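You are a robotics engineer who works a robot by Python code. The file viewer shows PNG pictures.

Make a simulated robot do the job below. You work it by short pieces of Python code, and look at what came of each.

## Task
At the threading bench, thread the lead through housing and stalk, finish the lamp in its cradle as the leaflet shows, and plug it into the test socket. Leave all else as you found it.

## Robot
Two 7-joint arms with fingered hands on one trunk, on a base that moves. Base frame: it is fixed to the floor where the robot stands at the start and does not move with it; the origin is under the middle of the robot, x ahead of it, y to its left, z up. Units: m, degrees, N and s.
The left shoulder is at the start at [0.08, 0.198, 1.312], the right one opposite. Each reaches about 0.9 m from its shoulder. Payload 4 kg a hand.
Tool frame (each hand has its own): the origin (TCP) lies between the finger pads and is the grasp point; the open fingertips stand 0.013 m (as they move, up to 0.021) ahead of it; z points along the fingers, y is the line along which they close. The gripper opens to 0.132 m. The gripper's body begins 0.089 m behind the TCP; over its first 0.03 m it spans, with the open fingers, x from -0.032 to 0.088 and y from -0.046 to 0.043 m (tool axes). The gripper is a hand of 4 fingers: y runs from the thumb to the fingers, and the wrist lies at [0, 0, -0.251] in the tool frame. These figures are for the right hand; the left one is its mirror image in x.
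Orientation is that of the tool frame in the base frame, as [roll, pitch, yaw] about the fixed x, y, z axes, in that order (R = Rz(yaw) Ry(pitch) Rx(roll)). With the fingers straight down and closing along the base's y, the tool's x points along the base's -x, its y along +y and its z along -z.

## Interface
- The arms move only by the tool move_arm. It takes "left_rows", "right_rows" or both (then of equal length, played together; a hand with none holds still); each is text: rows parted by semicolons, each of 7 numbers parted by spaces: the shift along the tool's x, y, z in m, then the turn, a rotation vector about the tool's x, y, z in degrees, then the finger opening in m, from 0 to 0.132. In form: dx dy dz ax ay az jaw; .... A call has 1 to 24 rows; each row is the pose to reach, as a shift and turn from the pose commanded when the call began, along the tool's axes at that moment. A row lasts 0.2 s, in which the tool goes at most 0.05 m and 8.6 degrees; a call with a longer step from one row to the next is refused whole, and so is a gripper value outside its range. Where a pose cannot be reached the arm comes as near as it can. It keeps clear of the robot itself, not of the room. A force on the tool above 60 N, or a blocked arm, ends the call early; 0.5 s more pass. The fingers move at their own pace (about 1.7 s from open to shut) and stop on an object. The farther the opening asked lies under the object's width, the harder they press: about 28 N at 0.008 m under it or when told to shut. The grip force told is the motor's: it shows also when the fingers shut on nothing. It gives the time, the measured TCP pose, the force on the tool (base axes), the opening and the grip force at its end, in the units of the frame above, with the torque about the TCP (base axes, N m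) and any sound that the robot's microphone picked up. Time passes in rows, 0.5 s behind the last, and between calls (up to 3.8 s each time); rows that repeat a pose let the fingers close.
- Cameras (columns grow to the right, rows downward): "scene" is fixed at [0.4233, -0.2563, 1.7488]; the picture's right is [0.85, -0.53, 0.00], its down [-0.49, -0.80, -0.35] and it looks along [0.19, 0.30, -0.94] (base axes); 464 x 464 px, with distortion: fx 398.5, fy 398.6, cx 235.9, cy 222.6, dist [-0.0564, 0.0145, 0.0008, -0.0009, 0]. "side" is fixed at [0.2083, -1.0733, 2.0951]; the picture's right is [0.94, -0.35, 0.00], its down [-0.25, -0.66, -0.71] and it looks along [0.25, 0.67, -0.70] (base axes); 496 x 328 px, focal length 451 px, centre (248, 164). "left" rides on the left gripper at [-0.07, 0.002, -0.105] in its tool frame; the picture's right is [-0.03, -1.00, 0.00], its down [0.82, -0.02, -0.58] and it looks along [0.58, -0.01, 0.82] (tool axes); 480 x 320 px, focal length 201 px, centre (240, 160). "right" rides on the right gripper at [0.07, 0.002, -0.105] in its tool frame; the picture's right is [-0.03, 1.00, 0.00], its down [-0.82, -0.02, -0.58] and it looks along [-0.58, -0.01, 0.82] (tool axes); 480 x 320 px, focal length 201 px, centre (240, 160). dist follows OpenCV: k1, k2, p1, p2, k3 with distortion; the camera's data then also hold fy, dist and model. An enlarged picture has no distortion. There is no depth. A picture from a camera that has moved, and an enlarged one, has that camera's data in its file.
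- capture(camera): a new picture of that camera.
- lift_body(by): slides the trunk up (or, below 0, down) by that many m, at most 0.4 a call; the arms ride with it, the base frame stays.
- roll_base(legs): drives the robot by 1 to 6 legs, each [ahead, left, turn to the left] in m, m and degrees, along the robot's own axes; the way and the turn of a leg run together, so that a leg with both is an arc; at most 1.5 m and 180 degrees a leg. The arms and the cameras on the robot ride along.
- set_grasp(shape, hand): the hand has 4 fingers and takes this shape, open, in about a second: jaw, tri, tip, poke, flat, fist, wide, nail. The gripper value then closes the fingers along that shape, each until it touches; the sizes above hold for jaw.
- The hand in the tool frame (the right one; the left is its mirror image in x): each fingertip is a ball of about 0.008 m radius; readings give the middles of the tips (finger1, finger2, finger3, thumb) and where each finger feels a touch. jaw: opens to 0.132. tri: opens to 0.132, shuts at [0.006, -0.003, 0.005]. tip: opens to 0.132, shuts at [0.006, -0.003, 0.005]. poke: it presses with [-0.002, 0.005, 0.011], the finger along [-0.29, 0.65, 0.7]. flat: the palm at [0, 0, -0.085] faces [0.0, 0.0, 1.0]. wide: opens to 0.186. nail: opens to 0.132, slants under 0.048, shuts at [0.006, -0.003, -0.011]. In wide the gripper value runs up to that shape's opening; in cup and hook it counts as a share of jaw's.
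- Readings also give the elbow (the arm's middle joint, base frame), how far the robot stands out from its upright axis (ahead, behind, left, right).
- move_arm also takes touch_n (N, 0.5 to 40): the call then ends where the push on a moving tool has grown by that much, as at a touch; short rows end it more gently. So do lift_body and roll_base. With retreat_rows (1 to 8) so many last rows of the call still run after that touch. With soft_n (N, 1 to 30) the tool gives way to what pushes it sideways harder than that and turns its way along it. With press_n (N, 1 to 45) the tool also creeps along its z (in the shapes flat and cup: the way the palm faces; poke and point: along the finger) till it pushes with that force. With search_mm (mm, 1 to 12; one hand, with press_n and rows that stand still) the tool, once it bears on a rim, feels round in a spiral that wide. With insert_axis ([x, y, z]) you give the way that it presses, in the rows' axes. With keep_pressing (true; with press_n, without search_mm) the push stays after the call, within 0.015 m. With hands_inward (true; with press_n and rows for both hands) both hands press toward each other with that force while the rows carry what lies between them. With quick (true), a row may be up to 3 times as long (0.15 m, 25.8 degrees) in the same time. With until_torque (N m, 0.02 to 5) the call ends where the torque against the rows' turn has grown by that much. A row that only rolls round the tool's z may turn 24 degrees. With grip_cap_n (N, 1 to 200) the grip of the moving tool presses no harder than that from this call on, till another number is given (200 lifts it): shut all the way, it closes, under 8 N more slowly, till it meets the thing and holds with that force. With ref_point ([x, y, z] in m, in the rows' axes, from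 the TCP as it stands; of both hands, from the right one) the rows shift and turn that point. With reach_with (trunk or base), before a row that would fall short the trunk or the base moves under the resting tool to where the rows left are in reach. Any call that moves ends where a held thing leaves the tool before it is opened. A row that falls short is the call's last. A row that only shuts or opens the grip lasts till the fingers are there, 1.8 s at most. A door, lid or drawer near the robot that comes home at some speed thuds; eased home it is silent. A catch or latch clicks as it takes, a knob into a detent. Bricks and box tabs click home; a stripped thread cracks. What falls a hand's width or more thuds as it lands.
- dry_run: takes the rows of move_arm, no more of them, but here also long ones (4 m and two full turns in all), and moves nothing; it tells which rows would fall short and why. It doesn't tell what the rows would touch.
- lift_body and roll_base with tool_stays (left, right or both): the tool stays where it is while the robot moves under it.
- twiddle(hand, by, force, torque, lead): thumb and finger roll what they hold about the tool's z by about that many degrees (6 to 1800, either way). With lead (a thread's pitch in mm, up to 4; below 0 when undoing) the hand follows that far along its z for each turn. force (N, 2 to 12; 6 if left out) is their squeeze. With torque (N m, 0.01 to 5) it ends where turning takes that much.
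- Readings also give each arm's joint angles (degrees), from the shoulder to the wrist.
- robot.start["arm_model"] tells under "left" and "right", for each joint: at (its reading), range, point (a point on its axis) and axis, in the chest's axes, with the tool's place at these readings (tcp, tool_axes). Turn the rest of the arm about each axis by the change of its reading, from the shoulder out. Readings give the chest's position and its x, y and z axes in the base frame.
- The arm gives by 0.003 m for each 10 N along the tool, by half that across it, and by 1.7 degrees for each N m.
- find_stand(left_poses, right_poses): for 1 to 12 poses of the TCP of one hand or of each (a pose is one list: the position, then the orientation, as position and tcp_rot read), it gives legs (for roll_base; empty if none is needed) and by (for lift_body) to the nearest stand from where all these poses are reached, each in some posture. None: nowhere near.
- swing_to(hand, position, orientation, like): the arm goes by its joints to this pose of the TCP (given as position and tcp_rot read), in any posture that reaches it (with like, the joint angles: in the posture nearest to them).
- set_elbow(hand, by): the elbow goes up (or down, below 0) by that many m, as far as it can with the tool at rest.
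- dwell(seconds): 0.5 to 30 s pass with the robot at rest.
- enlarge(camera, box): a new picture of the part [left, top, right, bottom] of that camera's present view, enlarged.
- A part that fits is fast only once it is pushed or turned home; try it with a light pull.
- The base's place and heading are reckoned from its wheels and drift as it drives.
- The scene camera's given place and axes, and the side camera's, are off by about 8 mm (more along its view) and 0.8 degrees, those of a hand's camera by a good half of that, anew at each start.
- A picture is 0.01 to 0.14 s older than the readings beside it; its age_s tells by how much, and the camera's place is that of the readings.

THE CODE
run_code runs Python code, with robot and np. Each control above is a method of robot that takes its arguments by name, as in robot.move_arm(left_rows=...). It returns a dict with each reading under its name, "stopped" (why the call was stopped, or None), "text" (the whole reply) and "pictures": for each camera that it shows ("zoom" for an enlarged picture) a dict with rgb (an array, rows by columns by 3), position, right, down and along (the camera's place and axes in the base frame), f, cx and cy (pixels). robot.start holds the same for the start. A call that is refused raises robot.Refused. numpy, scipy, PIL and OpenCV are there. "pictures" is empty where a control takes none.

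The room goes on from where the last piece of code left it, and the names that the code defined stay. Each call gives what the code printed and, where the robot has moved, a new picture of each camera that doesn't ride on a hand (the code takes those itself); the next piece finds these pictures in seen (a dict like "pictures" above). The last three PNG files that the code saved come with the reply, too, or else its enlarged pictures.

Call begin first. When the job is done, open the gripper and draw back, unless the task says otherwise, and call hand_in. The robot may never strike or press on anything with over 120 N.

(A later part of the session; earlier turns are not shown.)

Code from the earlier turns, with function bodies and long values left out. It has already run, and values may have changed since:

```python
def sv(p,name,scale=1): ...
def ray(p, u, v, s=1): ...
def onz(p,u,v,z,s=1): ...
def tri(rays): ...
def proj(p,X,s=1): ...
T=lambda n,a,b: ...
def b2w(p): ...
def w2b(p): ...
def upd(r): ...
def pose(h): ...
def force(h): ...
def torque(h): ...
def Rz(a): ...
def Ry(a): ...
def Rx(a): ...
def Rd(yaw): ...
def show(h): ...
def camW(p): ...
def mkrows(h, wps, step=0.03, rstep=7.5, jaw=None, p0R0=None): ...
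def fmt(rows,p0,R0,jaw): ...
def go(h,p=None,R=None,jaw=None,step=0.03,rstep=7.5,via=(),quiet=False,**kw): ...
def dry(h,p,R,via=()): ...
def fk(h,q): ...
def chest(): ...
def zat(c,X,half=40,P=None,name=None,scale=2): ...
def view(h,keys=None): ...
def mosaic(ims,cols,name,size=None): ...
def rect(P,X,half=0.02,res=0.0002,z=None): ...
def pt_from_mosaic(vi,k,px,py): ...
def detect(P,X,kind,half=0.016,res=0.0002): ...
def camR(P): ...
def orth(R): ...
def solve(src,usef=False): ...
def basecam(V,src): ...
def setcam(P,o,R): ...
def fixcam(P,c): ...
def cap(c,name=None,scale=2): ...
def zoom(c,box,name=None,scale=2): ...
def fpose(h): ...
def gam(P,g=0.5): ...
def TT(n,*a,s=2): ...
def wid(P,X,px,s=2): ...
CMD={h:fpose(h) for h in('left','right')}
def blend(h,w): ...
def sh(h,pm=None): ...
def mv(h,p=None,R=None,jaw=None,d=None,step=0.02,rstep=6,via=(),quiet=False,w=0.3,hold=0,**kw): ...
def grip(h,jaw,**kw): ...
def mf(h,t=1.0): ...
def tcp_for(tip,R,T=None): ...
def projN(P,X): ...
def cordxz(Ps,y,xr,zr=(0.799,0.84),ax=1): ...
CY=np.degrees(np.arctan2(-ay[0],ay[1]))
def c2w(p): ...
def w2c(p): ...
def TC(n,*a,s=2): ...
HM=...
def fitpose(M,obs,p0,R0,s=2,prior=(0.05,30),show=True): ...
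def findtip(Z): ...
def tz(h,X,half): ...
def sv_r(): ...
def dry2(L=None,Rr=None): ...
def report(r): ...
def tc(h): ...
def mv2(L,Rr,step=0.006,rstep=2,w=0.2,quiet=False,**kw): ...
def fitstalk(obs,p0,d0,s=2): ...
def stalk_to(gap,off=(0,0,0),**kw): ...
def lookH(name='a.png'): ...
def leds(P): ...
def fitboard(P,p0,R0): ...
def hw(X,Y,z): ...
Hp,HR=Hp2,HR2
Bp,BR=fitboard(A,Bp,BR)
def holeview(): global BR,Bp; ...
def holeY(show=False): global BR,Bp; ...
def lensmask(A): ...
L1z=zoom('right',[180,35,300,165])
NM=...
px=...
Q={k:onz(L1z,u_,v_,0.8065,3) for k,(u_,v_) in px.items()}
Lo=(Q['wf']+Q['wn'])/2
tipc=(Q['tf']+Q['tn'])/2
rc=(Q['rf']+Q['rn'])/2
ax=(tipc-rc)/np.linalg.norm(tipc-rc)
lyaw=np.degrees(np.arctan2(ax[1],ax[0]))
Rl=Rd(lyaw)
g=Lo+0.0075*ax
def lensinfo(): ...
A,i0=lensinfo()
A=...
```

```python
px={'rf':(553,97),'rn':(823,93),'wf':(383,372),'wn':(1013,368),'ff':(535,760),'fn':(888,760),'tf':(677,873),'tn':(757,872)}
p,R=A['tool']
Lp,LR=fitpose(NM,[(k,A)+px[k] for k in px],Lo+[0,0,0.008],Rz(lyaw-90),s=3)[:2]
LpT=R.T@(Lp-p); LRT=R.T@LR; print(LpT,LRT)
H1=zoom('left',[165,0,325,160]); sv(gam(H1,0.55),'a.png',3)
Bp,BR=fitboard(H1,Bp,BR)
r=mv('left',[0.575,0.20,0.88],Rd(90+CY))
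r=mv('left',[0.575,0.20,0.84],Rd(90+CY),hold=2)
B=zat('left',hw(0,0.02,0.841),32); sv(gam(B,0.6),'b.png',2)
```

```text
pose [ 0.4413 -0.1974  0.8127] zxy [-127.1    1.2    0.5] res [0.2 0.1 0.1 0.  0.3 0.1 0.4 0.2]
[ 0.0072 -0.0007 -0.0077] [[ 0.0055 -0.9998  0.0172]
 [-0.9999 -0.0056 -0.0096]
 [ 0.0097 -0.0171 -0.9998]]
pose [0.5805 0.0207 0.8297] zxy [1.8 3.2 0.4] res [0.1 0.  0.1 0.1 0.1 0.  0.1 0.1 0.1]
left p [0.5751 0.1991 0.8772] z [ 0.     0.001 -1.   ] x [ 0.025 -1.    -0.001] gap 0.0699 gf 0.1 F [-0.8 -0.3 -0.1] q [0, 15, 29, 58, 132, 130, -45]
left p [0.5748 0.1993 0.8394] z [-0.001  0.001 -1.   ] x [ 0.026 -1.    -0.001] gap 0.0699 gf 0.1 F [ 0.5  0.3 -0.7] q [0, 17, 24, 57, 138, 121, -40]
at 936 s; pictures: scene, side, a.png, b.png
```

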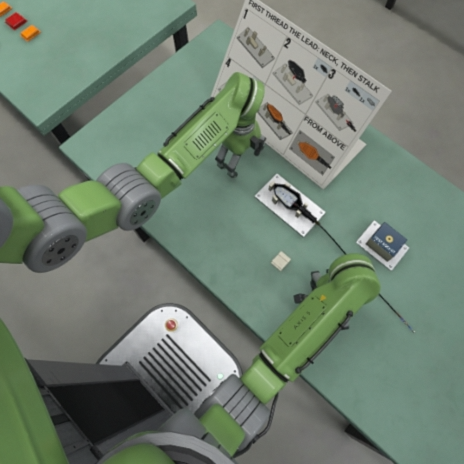

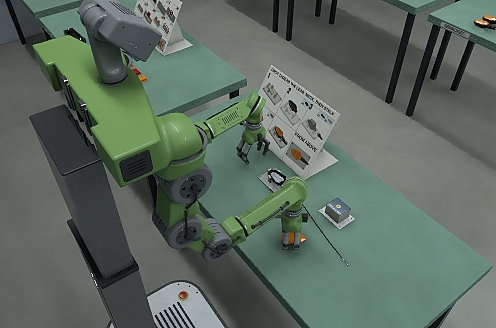

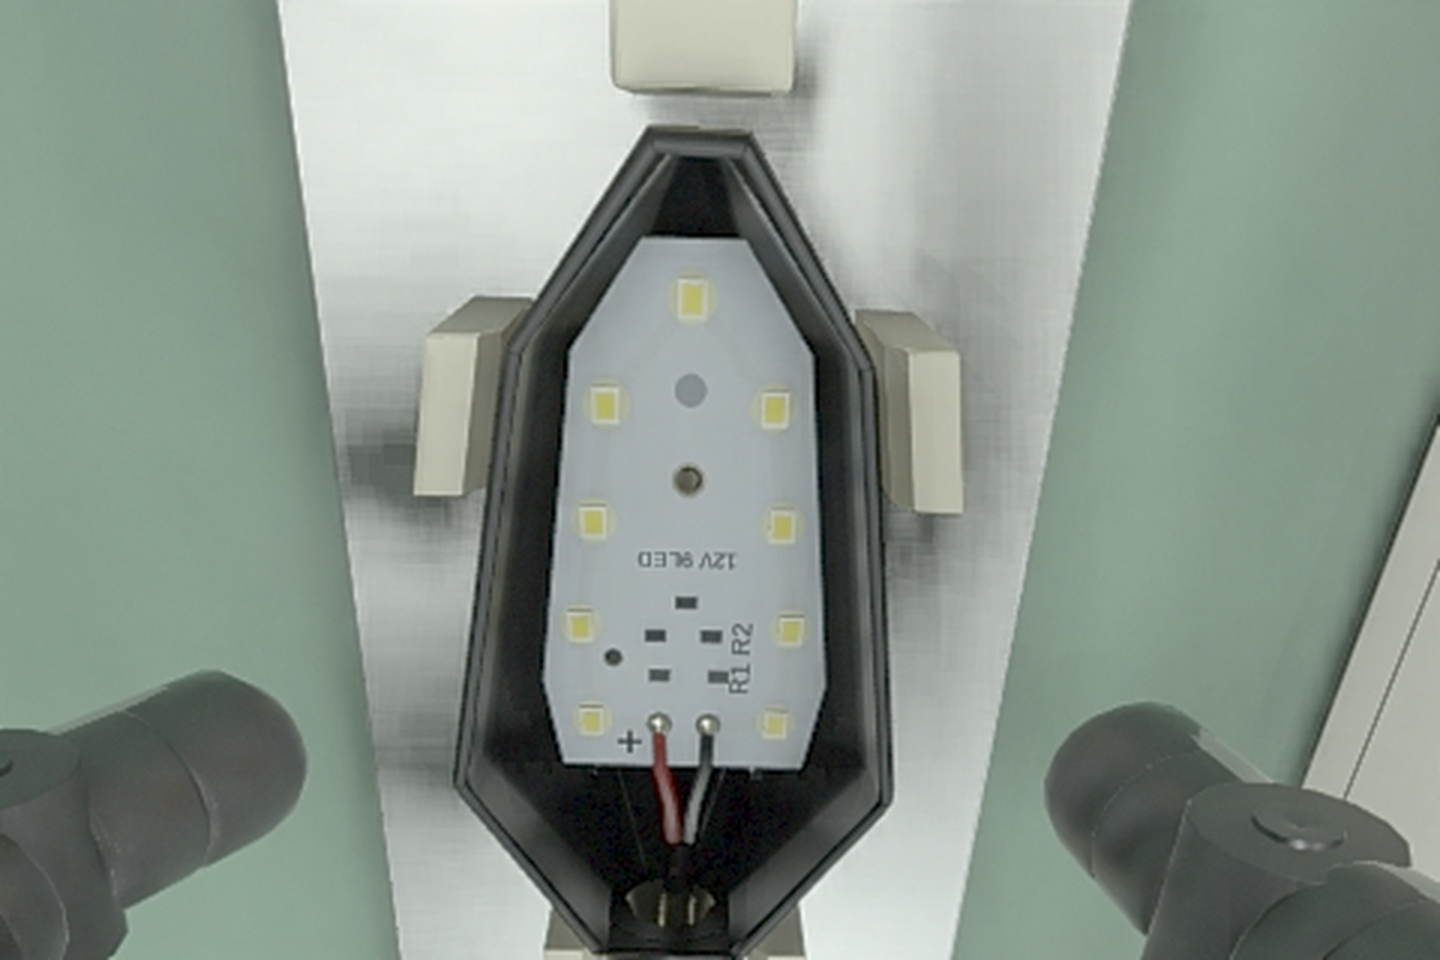

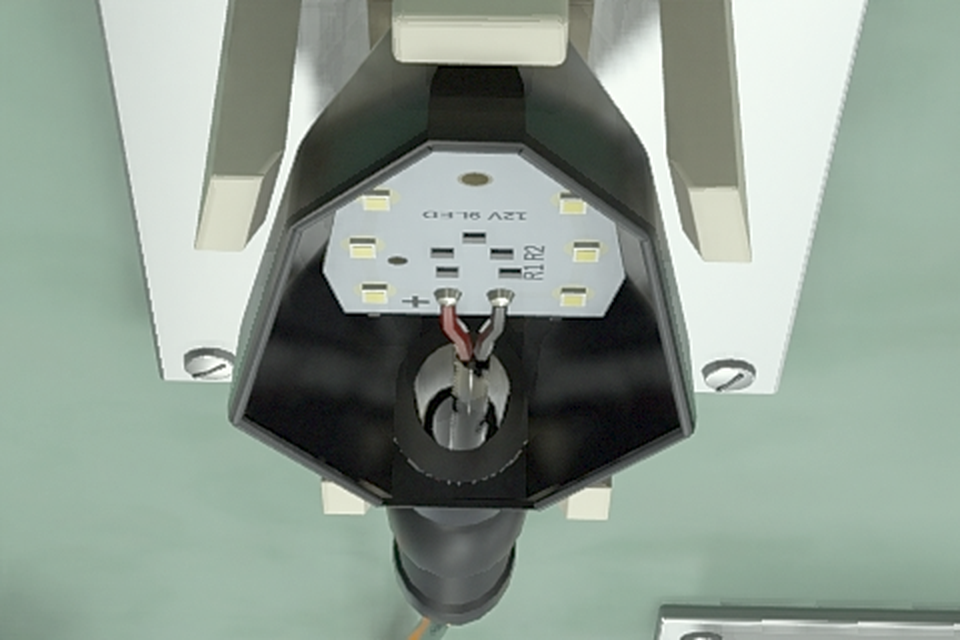

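```python
H2=B
obs=[('tn',H1,648,126),('tf',H1,752,130),('fn',H1,507,349),('ff',H1,875,366),('wn',H1,453,783),('wf',H1,893,801)]
obs+=[(k,H2,a*1.5,b*1.5) for k,a,b in [('tn',428,143),('tf',527,145),('fn',288,225),('ff',650,232),('wn',229,421),('wf',693,433),('rn',385,506),('rf',535,508)]]
Hp,HR=fitpose(HM,obs,Hp,HR,s=3)[:2]
print(Hp,HR)
def lens_tool(dz,dx=0,dy=0,dyaw=0):
    LRw=HR@Rz(dyaw); Lpw=Hp+HR@np.array([dx,dy,0.005+dz])
    R=LRw@LRT.T
    return Lpw-R@LpT,R
pT,RT=lens_tool(0.03); print(pT,RT)
r=mv('right',d=[0,0,0.055],step=0.008)
r=mv('right',[0.50,-0.08,0.87],Rd(90),step=0.012,rstep=5)
tc('right')
pT,RT=lens_tool(0.028,dy=-0.05)
r=mv('right',pT,RT,step=0.01,hold=2)
tc('right')
A=cap('right','a.png',2)
A,i1=lensinfo(); print(i1)
```

```text
pose [0.5791 0.0228 0.8424] zxy [0.7 1.  0.4] res [0.5 0.2 0.7 0.3 0.8 0.5 0.3 0.3 0.7 0.6 0.3 0.6 1.  1. ]
[0.5791 0.0228 0.8424] [[ 0.9999 -0.0119  0.0067]
 [ 0.012   0.9998 -0.0171]
 [-0.0065  0.0172  0.9998]]
[0.5786 0.0293 0.8697] [[ 0.0175 -0.9998  0.0032]
 [-0.9998 -0.0175  0.0001]
 [-0.     -0.0032 -1.    ]]
right p [ 0.4474 -0.1992  0.8586] z [ 0.002 -0.003 -1.   ] x [-0.801  0.599 -0.003] gap 0.0373 gf 5.8 F [ 0.6 -1.   1. ] q [0, -14, 40, 82, 126, 138, 73]
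right p [ 0.501  -0.0798  0.8714] z [-0.002  0.002 -1.   ] x [ 0.002 -1.    -0.002] gap 0.0368 gf 6.3 F [-0.1  0.3  0.5] q [-15, -5, 50, 58, 133, 130, -31]
right touch [[0.0149, 0.0203, -0.0086], [-0.0176, 0.0211, -0.0088], [-0.0171, -0.0223, -0.0087], [0.015, -0.0207, -0.0087]] 
   tips [[0.0178, 0.025, -0.0105], [-0.018, 0.027, -0.0116], [-0.0173, -0.0273, -0.0107], [0.019, -0.0258, -0.0114]] gf 6.3
right p [ 0.5798 -0.0202  0.8659] z [ 0.003  0.003 -1.   ] x [ 0.017 -1.    -0.003] gap 0.0367 gf 6.0 F [-0.1 -0.6 -0.5] q [-19, 21, 32, 41, 140, 117, -21]
right touch [[0.0149, 0.0201, -0.0096], [-0.017, 0.021, -0.0092], [-0.0174, -0.0217, -0.0085], [0.0148, -0.0205, -0.0088]] 
   tips [[0.0178, 0.025, -0.0105], [-0.0178, 0.0258, -0.0111], [-0.0173, -0.0273, -0.0107], [0.019, -0.0258, -0.0114]] gf 6.0
(np.float64(232.5), np.float64(149.63), np.int64(24), np.int64(289), np.int64(35985))
at 947 s; pictures: scene, side, a.png
```

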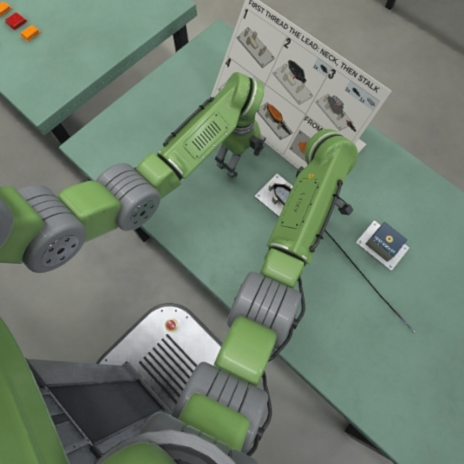

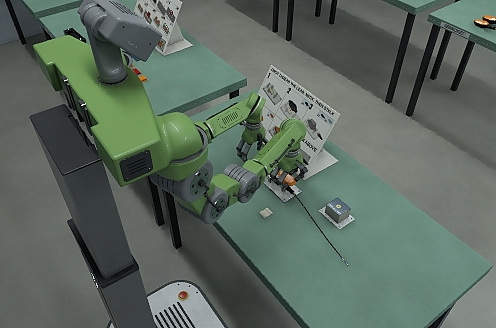

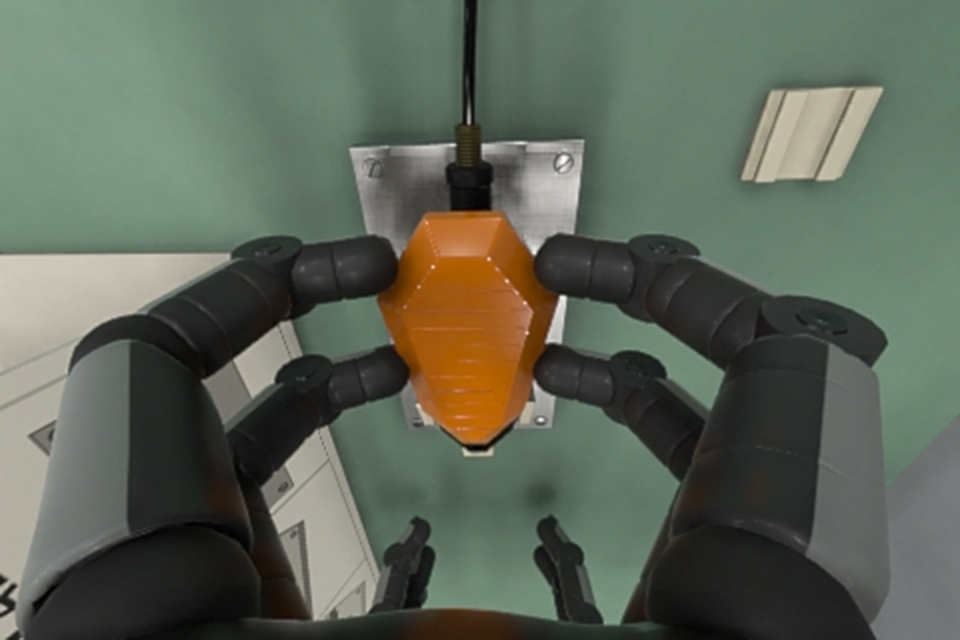

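```python
pT,RT=lens_tool(0.03,dy=0.02)
r=mv('right',pT,RT,step=0.01,hold=2)
tc('right')
R1=zoom('right',[135,40,345,235]); sv(gam(R1,0.7),'a.png',3)
pT,RT=lens_tool(0.012)
r=mv('right',pT,RT,step=0.005,hold=2)
R2=zoom('right',[170,85,305,235]); sv(gam(R2,0.7),'b.png',3)
L2=zat('left',hw(0,0.02,0.848),32); sv(gam(L2,0.6),'c.png',3)
```

```text
right p [0.5792 0.0494 0.87  ] z [ 0.004  0.003 -1.   ] x [ 0.017 -1.    -0.003] gap 0.0366 gf 6.2 F [0.1 0.2 0. ] q [-26, 31, 25, 36, 142, 113, -12]
right touch [[0.0148, 0.0201, -0.0087], [-0.0169, 0.0208, -0.0093], [-0.0167, -0.0216, -0.0087], [0.0158, -0.0209, -0.0079]] 
   tips [[0.0178, 0.025, -0.0105], [-0.0178, 0.0258, -0.0111], [-0.0173, -0.0273, -0.0107], [0.019, -0.0258, -0.0114]] gf 6.2
right p [0.5787 0.0289 0.8526] z [ 0.004  0.002 -1.   ] x [ 0.017 -1.    -0.002] gap 0.0366 gf 5.7 F [-0.1  0.3  0.1] q [-24, 28, 25, 38, 143, 112, -13]
at 952 s; pictures: scene, side, a.png, b.png, c.png
```

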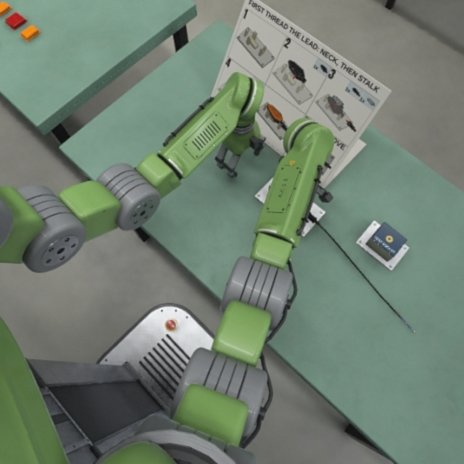

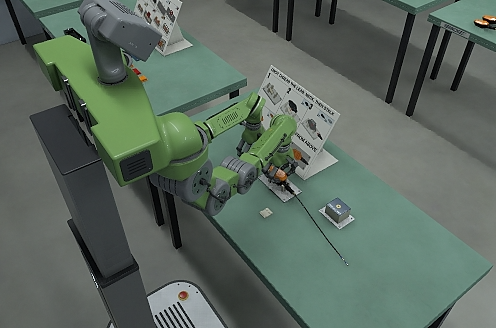

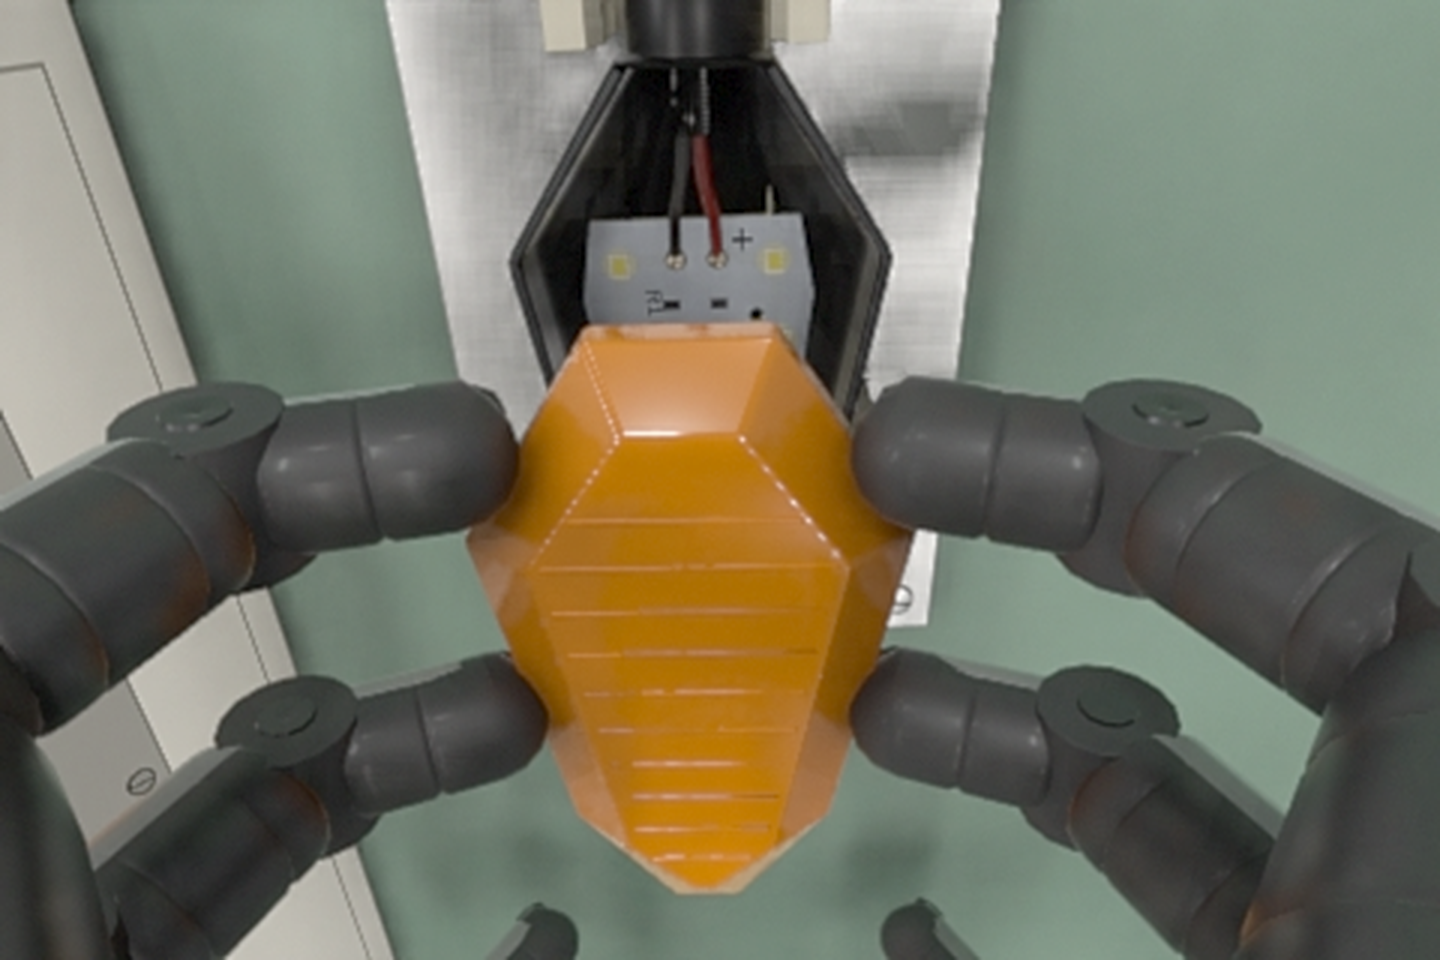

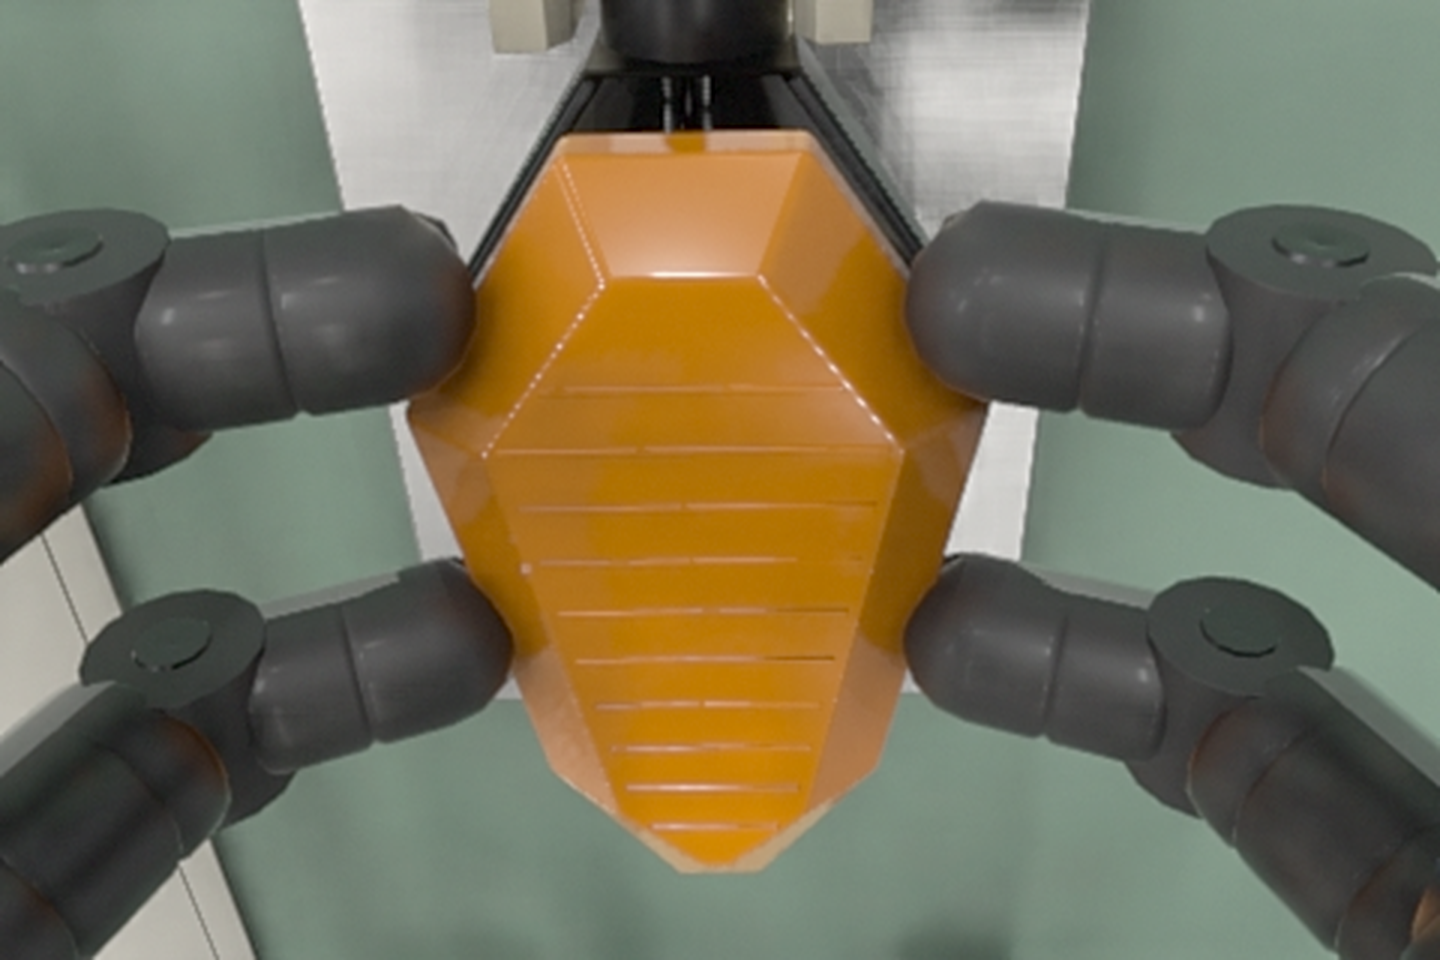

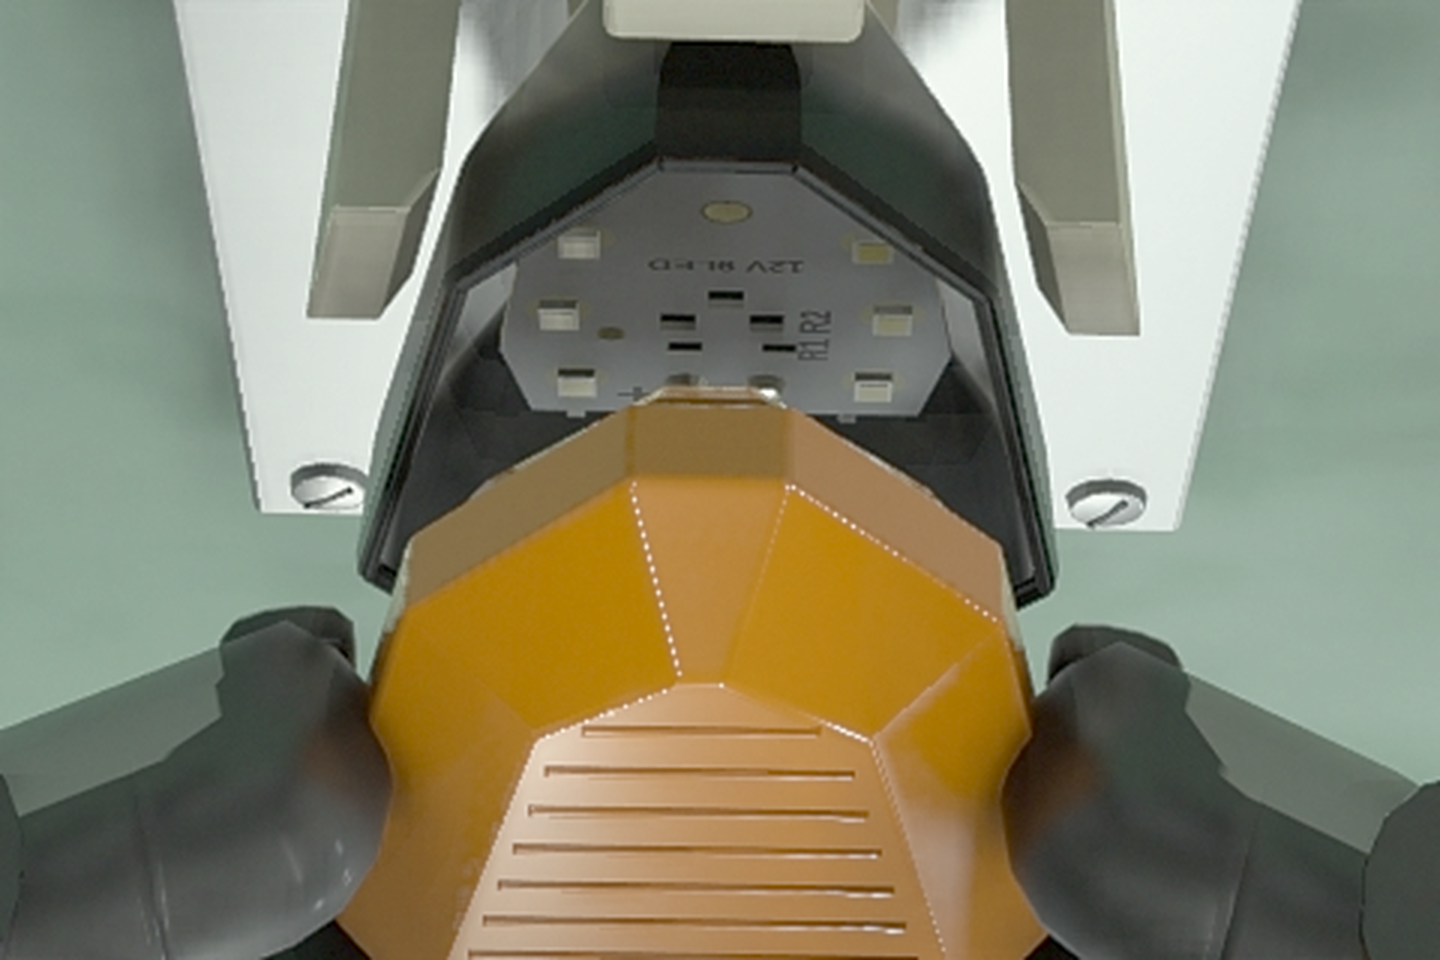

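```python
obsH=[('rf',R1,615,62),('rn',R1,775,59),('wf',R1,510,262),('wn',R1,891,257),('rf',R2,587,70),('rn',R2,803,68),
('tn',L2,655,160),('tf',L2,800,162),('fn',L2,450,283),('ff',L2,992,292),('wn',L2,358,573),('wf',L2,1055,590)]
Hq,HQ=fitpose(HM,obsH,Hp,HR,s=3)[:2]
NM.update({'b'+k:[v[0],v[1],-0.0048] for k,v in list(NM.items()) if len(k)==2})
obsL=[('rf',R2,562,155),('rn',R2,812,151),('wf',R2,408,408),('wn',R2,990,402),('ff',R2,552,770),('fn',R2,878,768),('tf',R2,681,872),('tn',R2,758,871),
('tn',L2,632,478),('tf',L2,790,482),('fn',L2,410,603),('ff',L2,997,620),('btn',L2,633,405),('btf',L2,792,408),('bfn',L2,412,538),('bff',L2,1001,548),('brf',R2,562,133),('brn',R2,808,130)]
Lp,LR=fitpose(NM,obsL,Hp+[0,0,0.017],HR,s=3)[:2]
print('rel',HQ.T@(Lp-Hq)); print(HQ.T@LR)
```

```text
pose [0.5793 0.0219 0.842 ] zxy [1.1 1.  0.4] res [0.4 0.5 0.3 0.7 0.5 0.4 0.1 0.1 0.3 0.3 0.5 0.4]
pose [0.5795 0.0211 0.8613] zxy [ 1.4 -0.1  0.5] res [0.5 0.3 0.6 0.6 0.4 0.5 0.4 0.6 0.6 0.6 0.6 0.6 0.4 0.4 0.9 0.8 0.2 0.5]
rel [ 0.0001 -0.0005  0.0193]
[[ 1.     -0.0054  0.0027]
 [ 0.0053  0.9998  0.0185]
 [-0.0028 -0.0185  0.9998]]
at 952 s; pictures: none, as the robot has not moved
```

```python
Hp,HR=Hq,HQ
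p,R=CMD['right']
LpT=R.T@(Lp-p); LRT=R.T@LR
def lens_tool(dz,dx=0,dy=0,dyaw=0):
    LRw=HR@Rz(dyaw); Lpw=Hp+HR@np.array([dx,dy,0.0048+dz])
    R=LRw@LRT.T
    return Lpw-R@LpT,R
pT,RT=lens_tool(0.0045,dx=0.0001,dyaw=-0.2)
r=mv('right',pT,RT,step=0.002,hold=3); print(mf('right'))
R2=zoom('right',[170,85,305,235]); sv(gam(R2,0.7),'b.png',2)
L2=zat('left',hw(0,0.03,0.845),28); sv(gam(L2,0.6),'c.png',3)
S=zat('side',hw(0,0.02,0.845),18,name='a.png',scale=2)
```

```text
right p [0.5782 0.0312 0.8424] z [ 0.007  0.019 -1.   ] x [ 0.007 -1.    -0.019] gap 0.0366 gf 5.3 F [ 0.3  0.3 -0.4] q [-24, 28, 23, 38, 145, 109, -11]
[ 0.1115 -0.0086 -0.21  ]
at 955 s; pictures: scene, side, b.png, c.png, a.png
```

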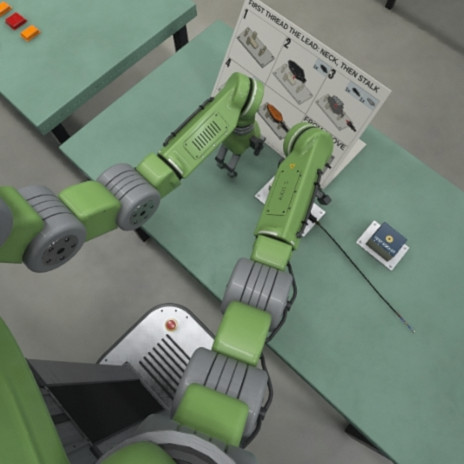

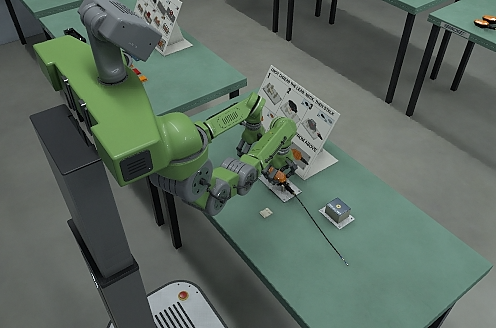

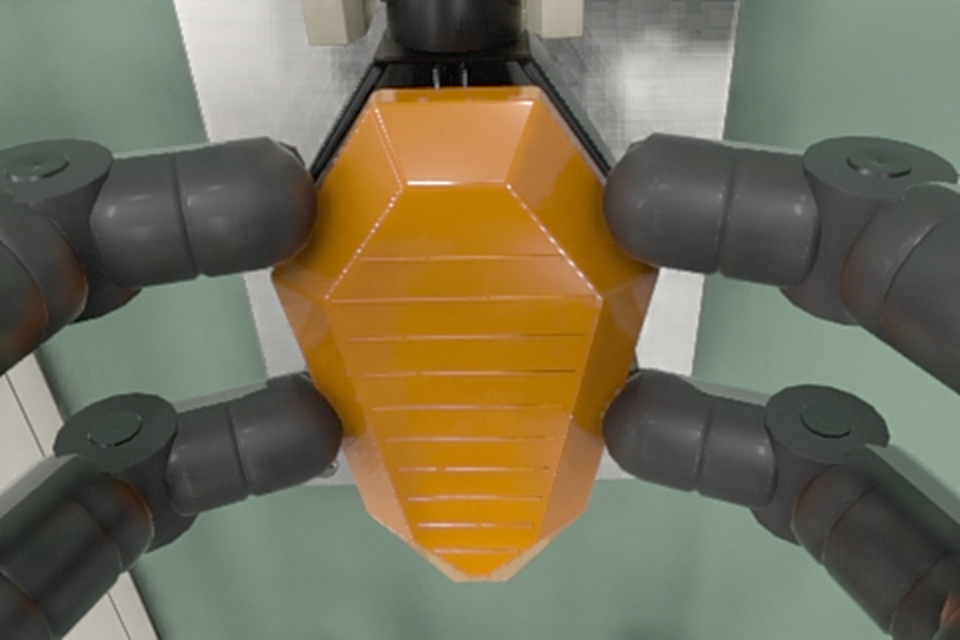

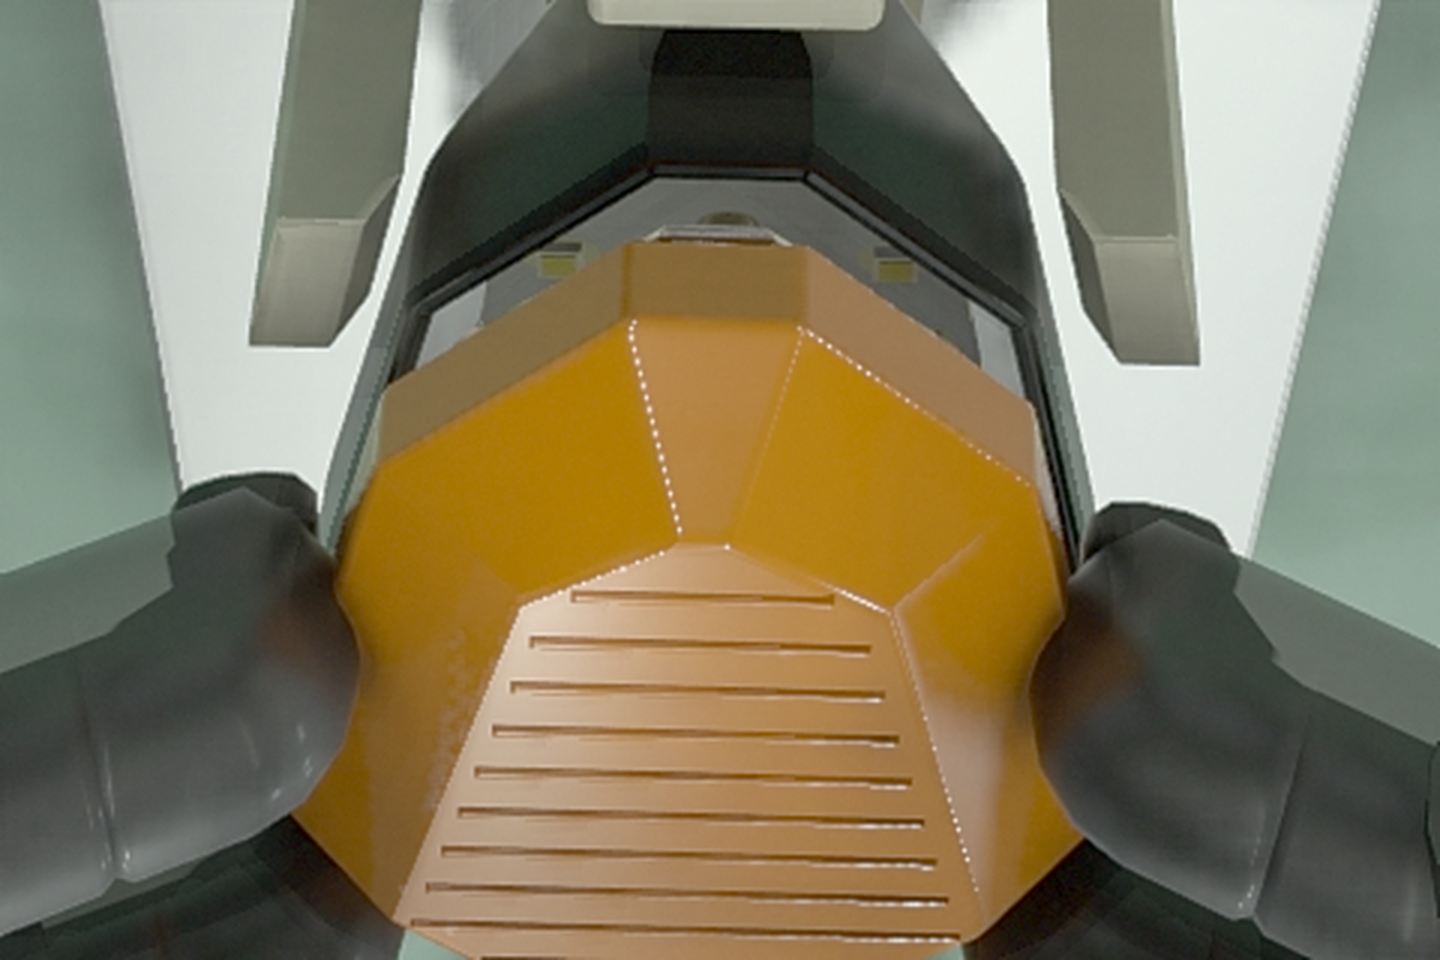

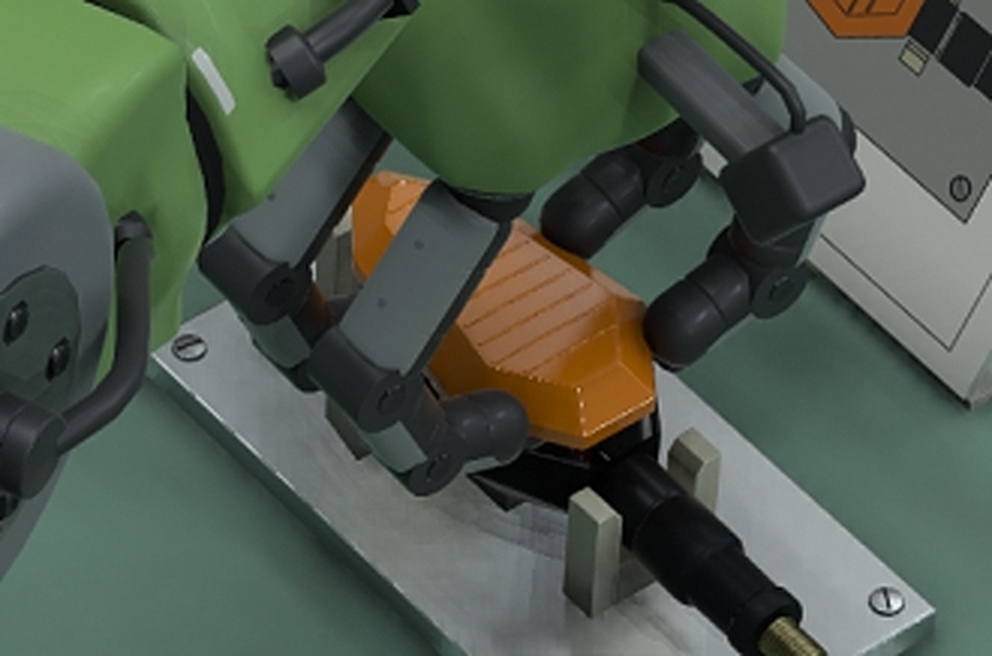

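```python
obsH=[('rf',R2,375*1.5,61*1.5),('rn',R2,531*1.5,58*1.5),('tn',L2,648,165),('tf',L2,812,168),('fn',L2,408,306),('ff',L2,1034,320)]
obsL=[(k,R2,a*1.5,b*1.5) for k,a,b in [('rf',374,104),('rn',541,101),('wf',271,273),('wn',660,268),('ff',368,513),('fn',585,511),('tf',454,581),('tn',506,580),('brf',375,89),('brn',539,87)]]
obsL+=[('tn',L2,627,318),('tf',L2,805,324),('fn',L2,378,467),('ff',L2,1033,487),('btn',L2,626,243),('btf',L2,808,247),('bfn',L2,385,388),('bff',L2,1033,405)]
Hq,HQ=fitpose(HM,obsH,Hp,HR,s=3,prior=(0.002,1))[:2]
Lp,LR=fitpose(NM,obsL,Hp+[0,0,0.01],HR,s=3)[:2]
print('rel',HQ.T@(Lp-Hq)); print(HQ.T@LR)
for k in ['rf','rn','tn','tf']:
    print(k,(HQ.T@(Lp+LR@np.array(NM['b'+k])-Hq)-np.array(HM[k])).round(4))
```

```text
pose [0.5794 0.022  0.8417] zxy [1.2 1.3 0.4] res [0.2 0.2 0.2 0.  0.6 0.3]
pose [0.5789 0.0229 0.8515] zxy [0.9 0.5 0.4] res [0.6 0.4 0.6 0.7 0.4 0.7 0.4 0.6 0.3 0.6 0.5 0.5 0.5 0.4 0.6 0.5 0.7 0.6]
rel [-0.0006  0.0011  0.0098]
[[ 1.      0.0058  0.0002]
 [-0.0058  0.9999  0.0135]
 [-0.0001 -0.0135  0.9999]]
rf [-0.0005  0.0012  0.0053]
rn [-0.0009  0.0013  0.0053]
tn [-0.0003  0.0013  0.0041]
tf [-0.0001  0.0013  0.0041]
at 955 s; pictures: none, as the robot has not moved
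```

```python
r=mv('right',d=[0.0006,-0.0012,-0.001],step=0.001,hold=3,quiet=True)
ims=[]
for i in range(7):
    r=mv('right',d=[0,0,-0.001],step=0.001,hold=3,quiet=True)
    F=mf('right'); print(i,fpose('right')[0].round(4),F)
    L2=zat('left',hw(0,0.04,0.843),24); R2=zoom('right',[190,85,285,150])
    ims+= [gam(L2,0.6),gam(R2,0.7)]
    if F[2]>1.5: break
tc('right')
mosaic(ims[-6:],2,'a.png',(600,400))
```

```text
0 [0.5787 0.0289 0.8404] [0.1754 0.2745 0.12  ]
1 [0.5793 0.0298 0.8398] [-0.0182 -0.1089 -0.13  ]
2 [0.5789 0.0295 0.8384] [ 0.7854 -0.0406  1.95  ]
right touch [[0.0151, 0.0194, -0.0081], [-0.0165, 0.0209, -0.0082], [-0.0174, -0.0226, -0.0083], [0.0151, -0.0213, -0.0072]] 
   tips [[0.0176, 0.0236, -0.012], [-0.0186, 0.0259, -0.0108], [-0.0173, -0.0273, -0.0107], [0.019, -0.0258, -0.0114]] gf 4.7
at 964 s; pictures: scene, side, a.png
```

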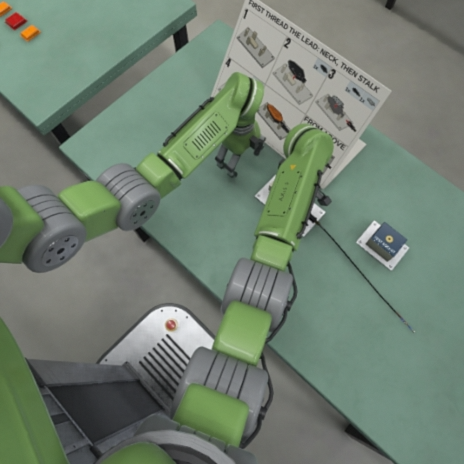

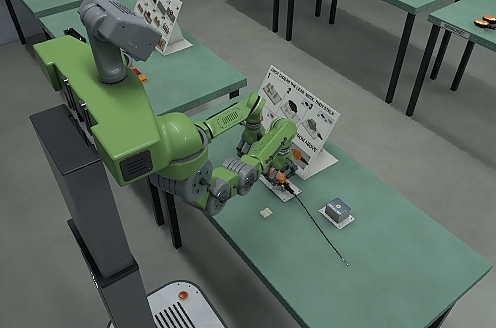

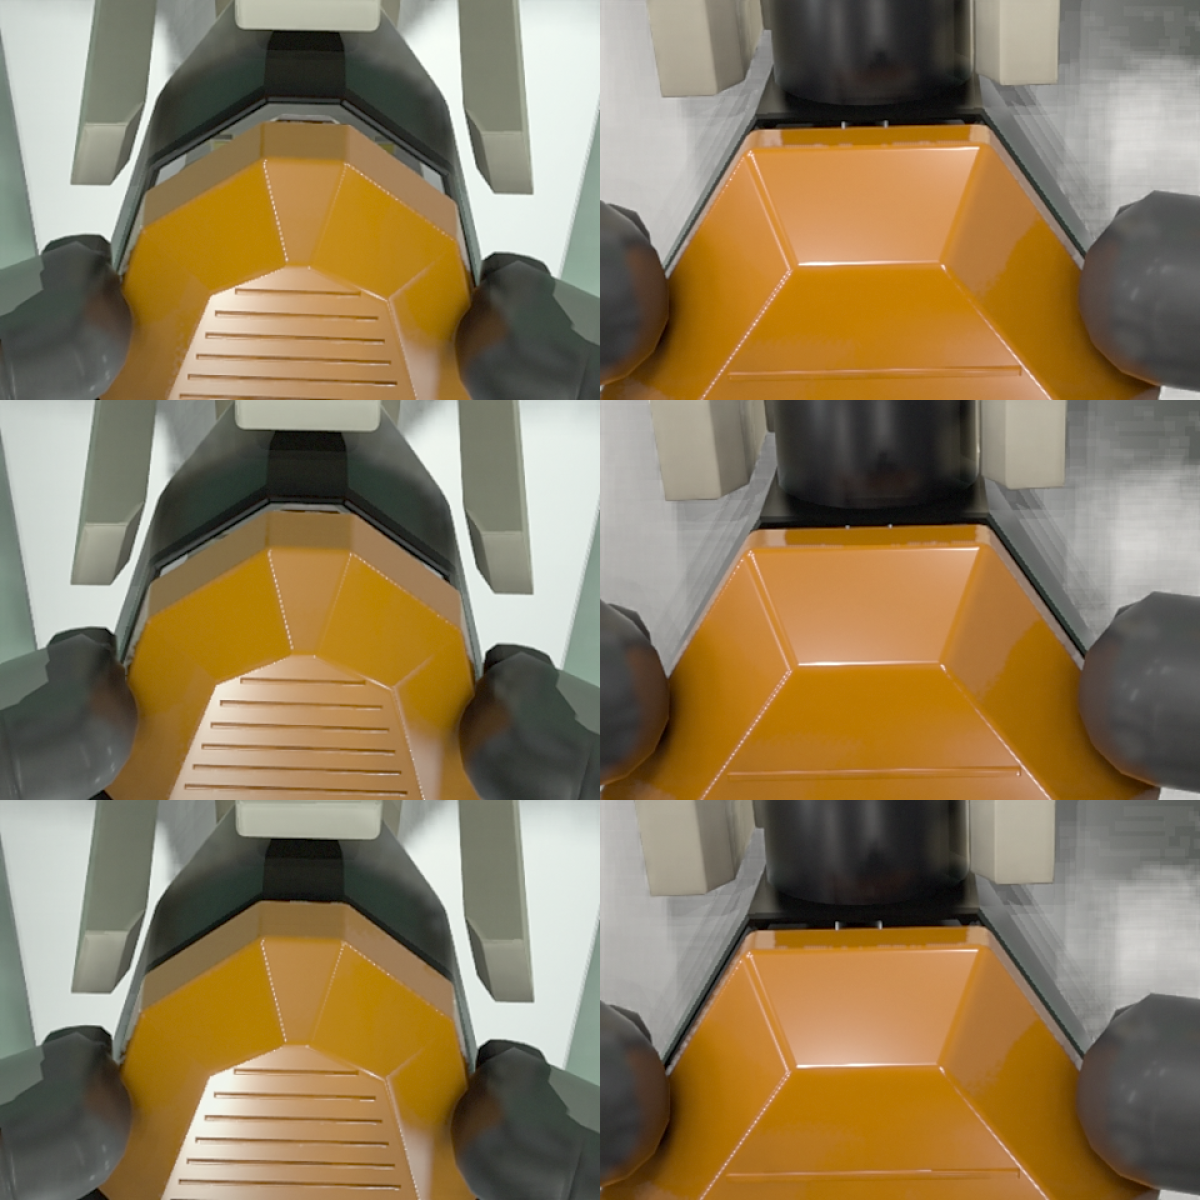

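```python
ims=[]
for d in [[0,-0.0008,0],[0,0,-0.001],[0,0,-0.001]]:
    r=mv('right',d=d,step=0.001,hold=3,quiet=True)
    F=mf('right'); print(fpose('right')[0].round(4),F)
    L2=zat('left',hw(0,0.04,0.843),24); R2=zoom('right',[190,85,285,150])
    ims+= [gam(L2,0.6),gam(R2,0.7)]
    if F[2]>5: break
tc('right')
mosaic(ims[-6:],2,'a.png',(600,400))
S=zat('side',hw(0,0.0,0.843),14,name='b.png',scale=2)
```

```text
[0.5791 0.0281 0.8387] [-0.0571  0.7283  2.42  ]
[0.5791 0.028  0.8387] [-0.2152  0.4803  2.37  ]
[0.5796 0.028  0.838 ] [-1.0434 -0.0364  4.73  ]
right touch [[0.0148, 0.0202, -0.0058], [-0.0167, 0.0207, -0.0086], [-0.0177, -0.0219, -0.0071], [0.0148, -0.0198, -0.0061]] 
   tips [[0.0189, 0.0257, -0.0116], [-0.0179, 0.0261, -0.012], [-0.0182, -0.0271, -0.0126], [0.0192, -0.0254, -0.011]] gf 5.0
at 971 s; pictures: scene, side, a.png, b.png
```

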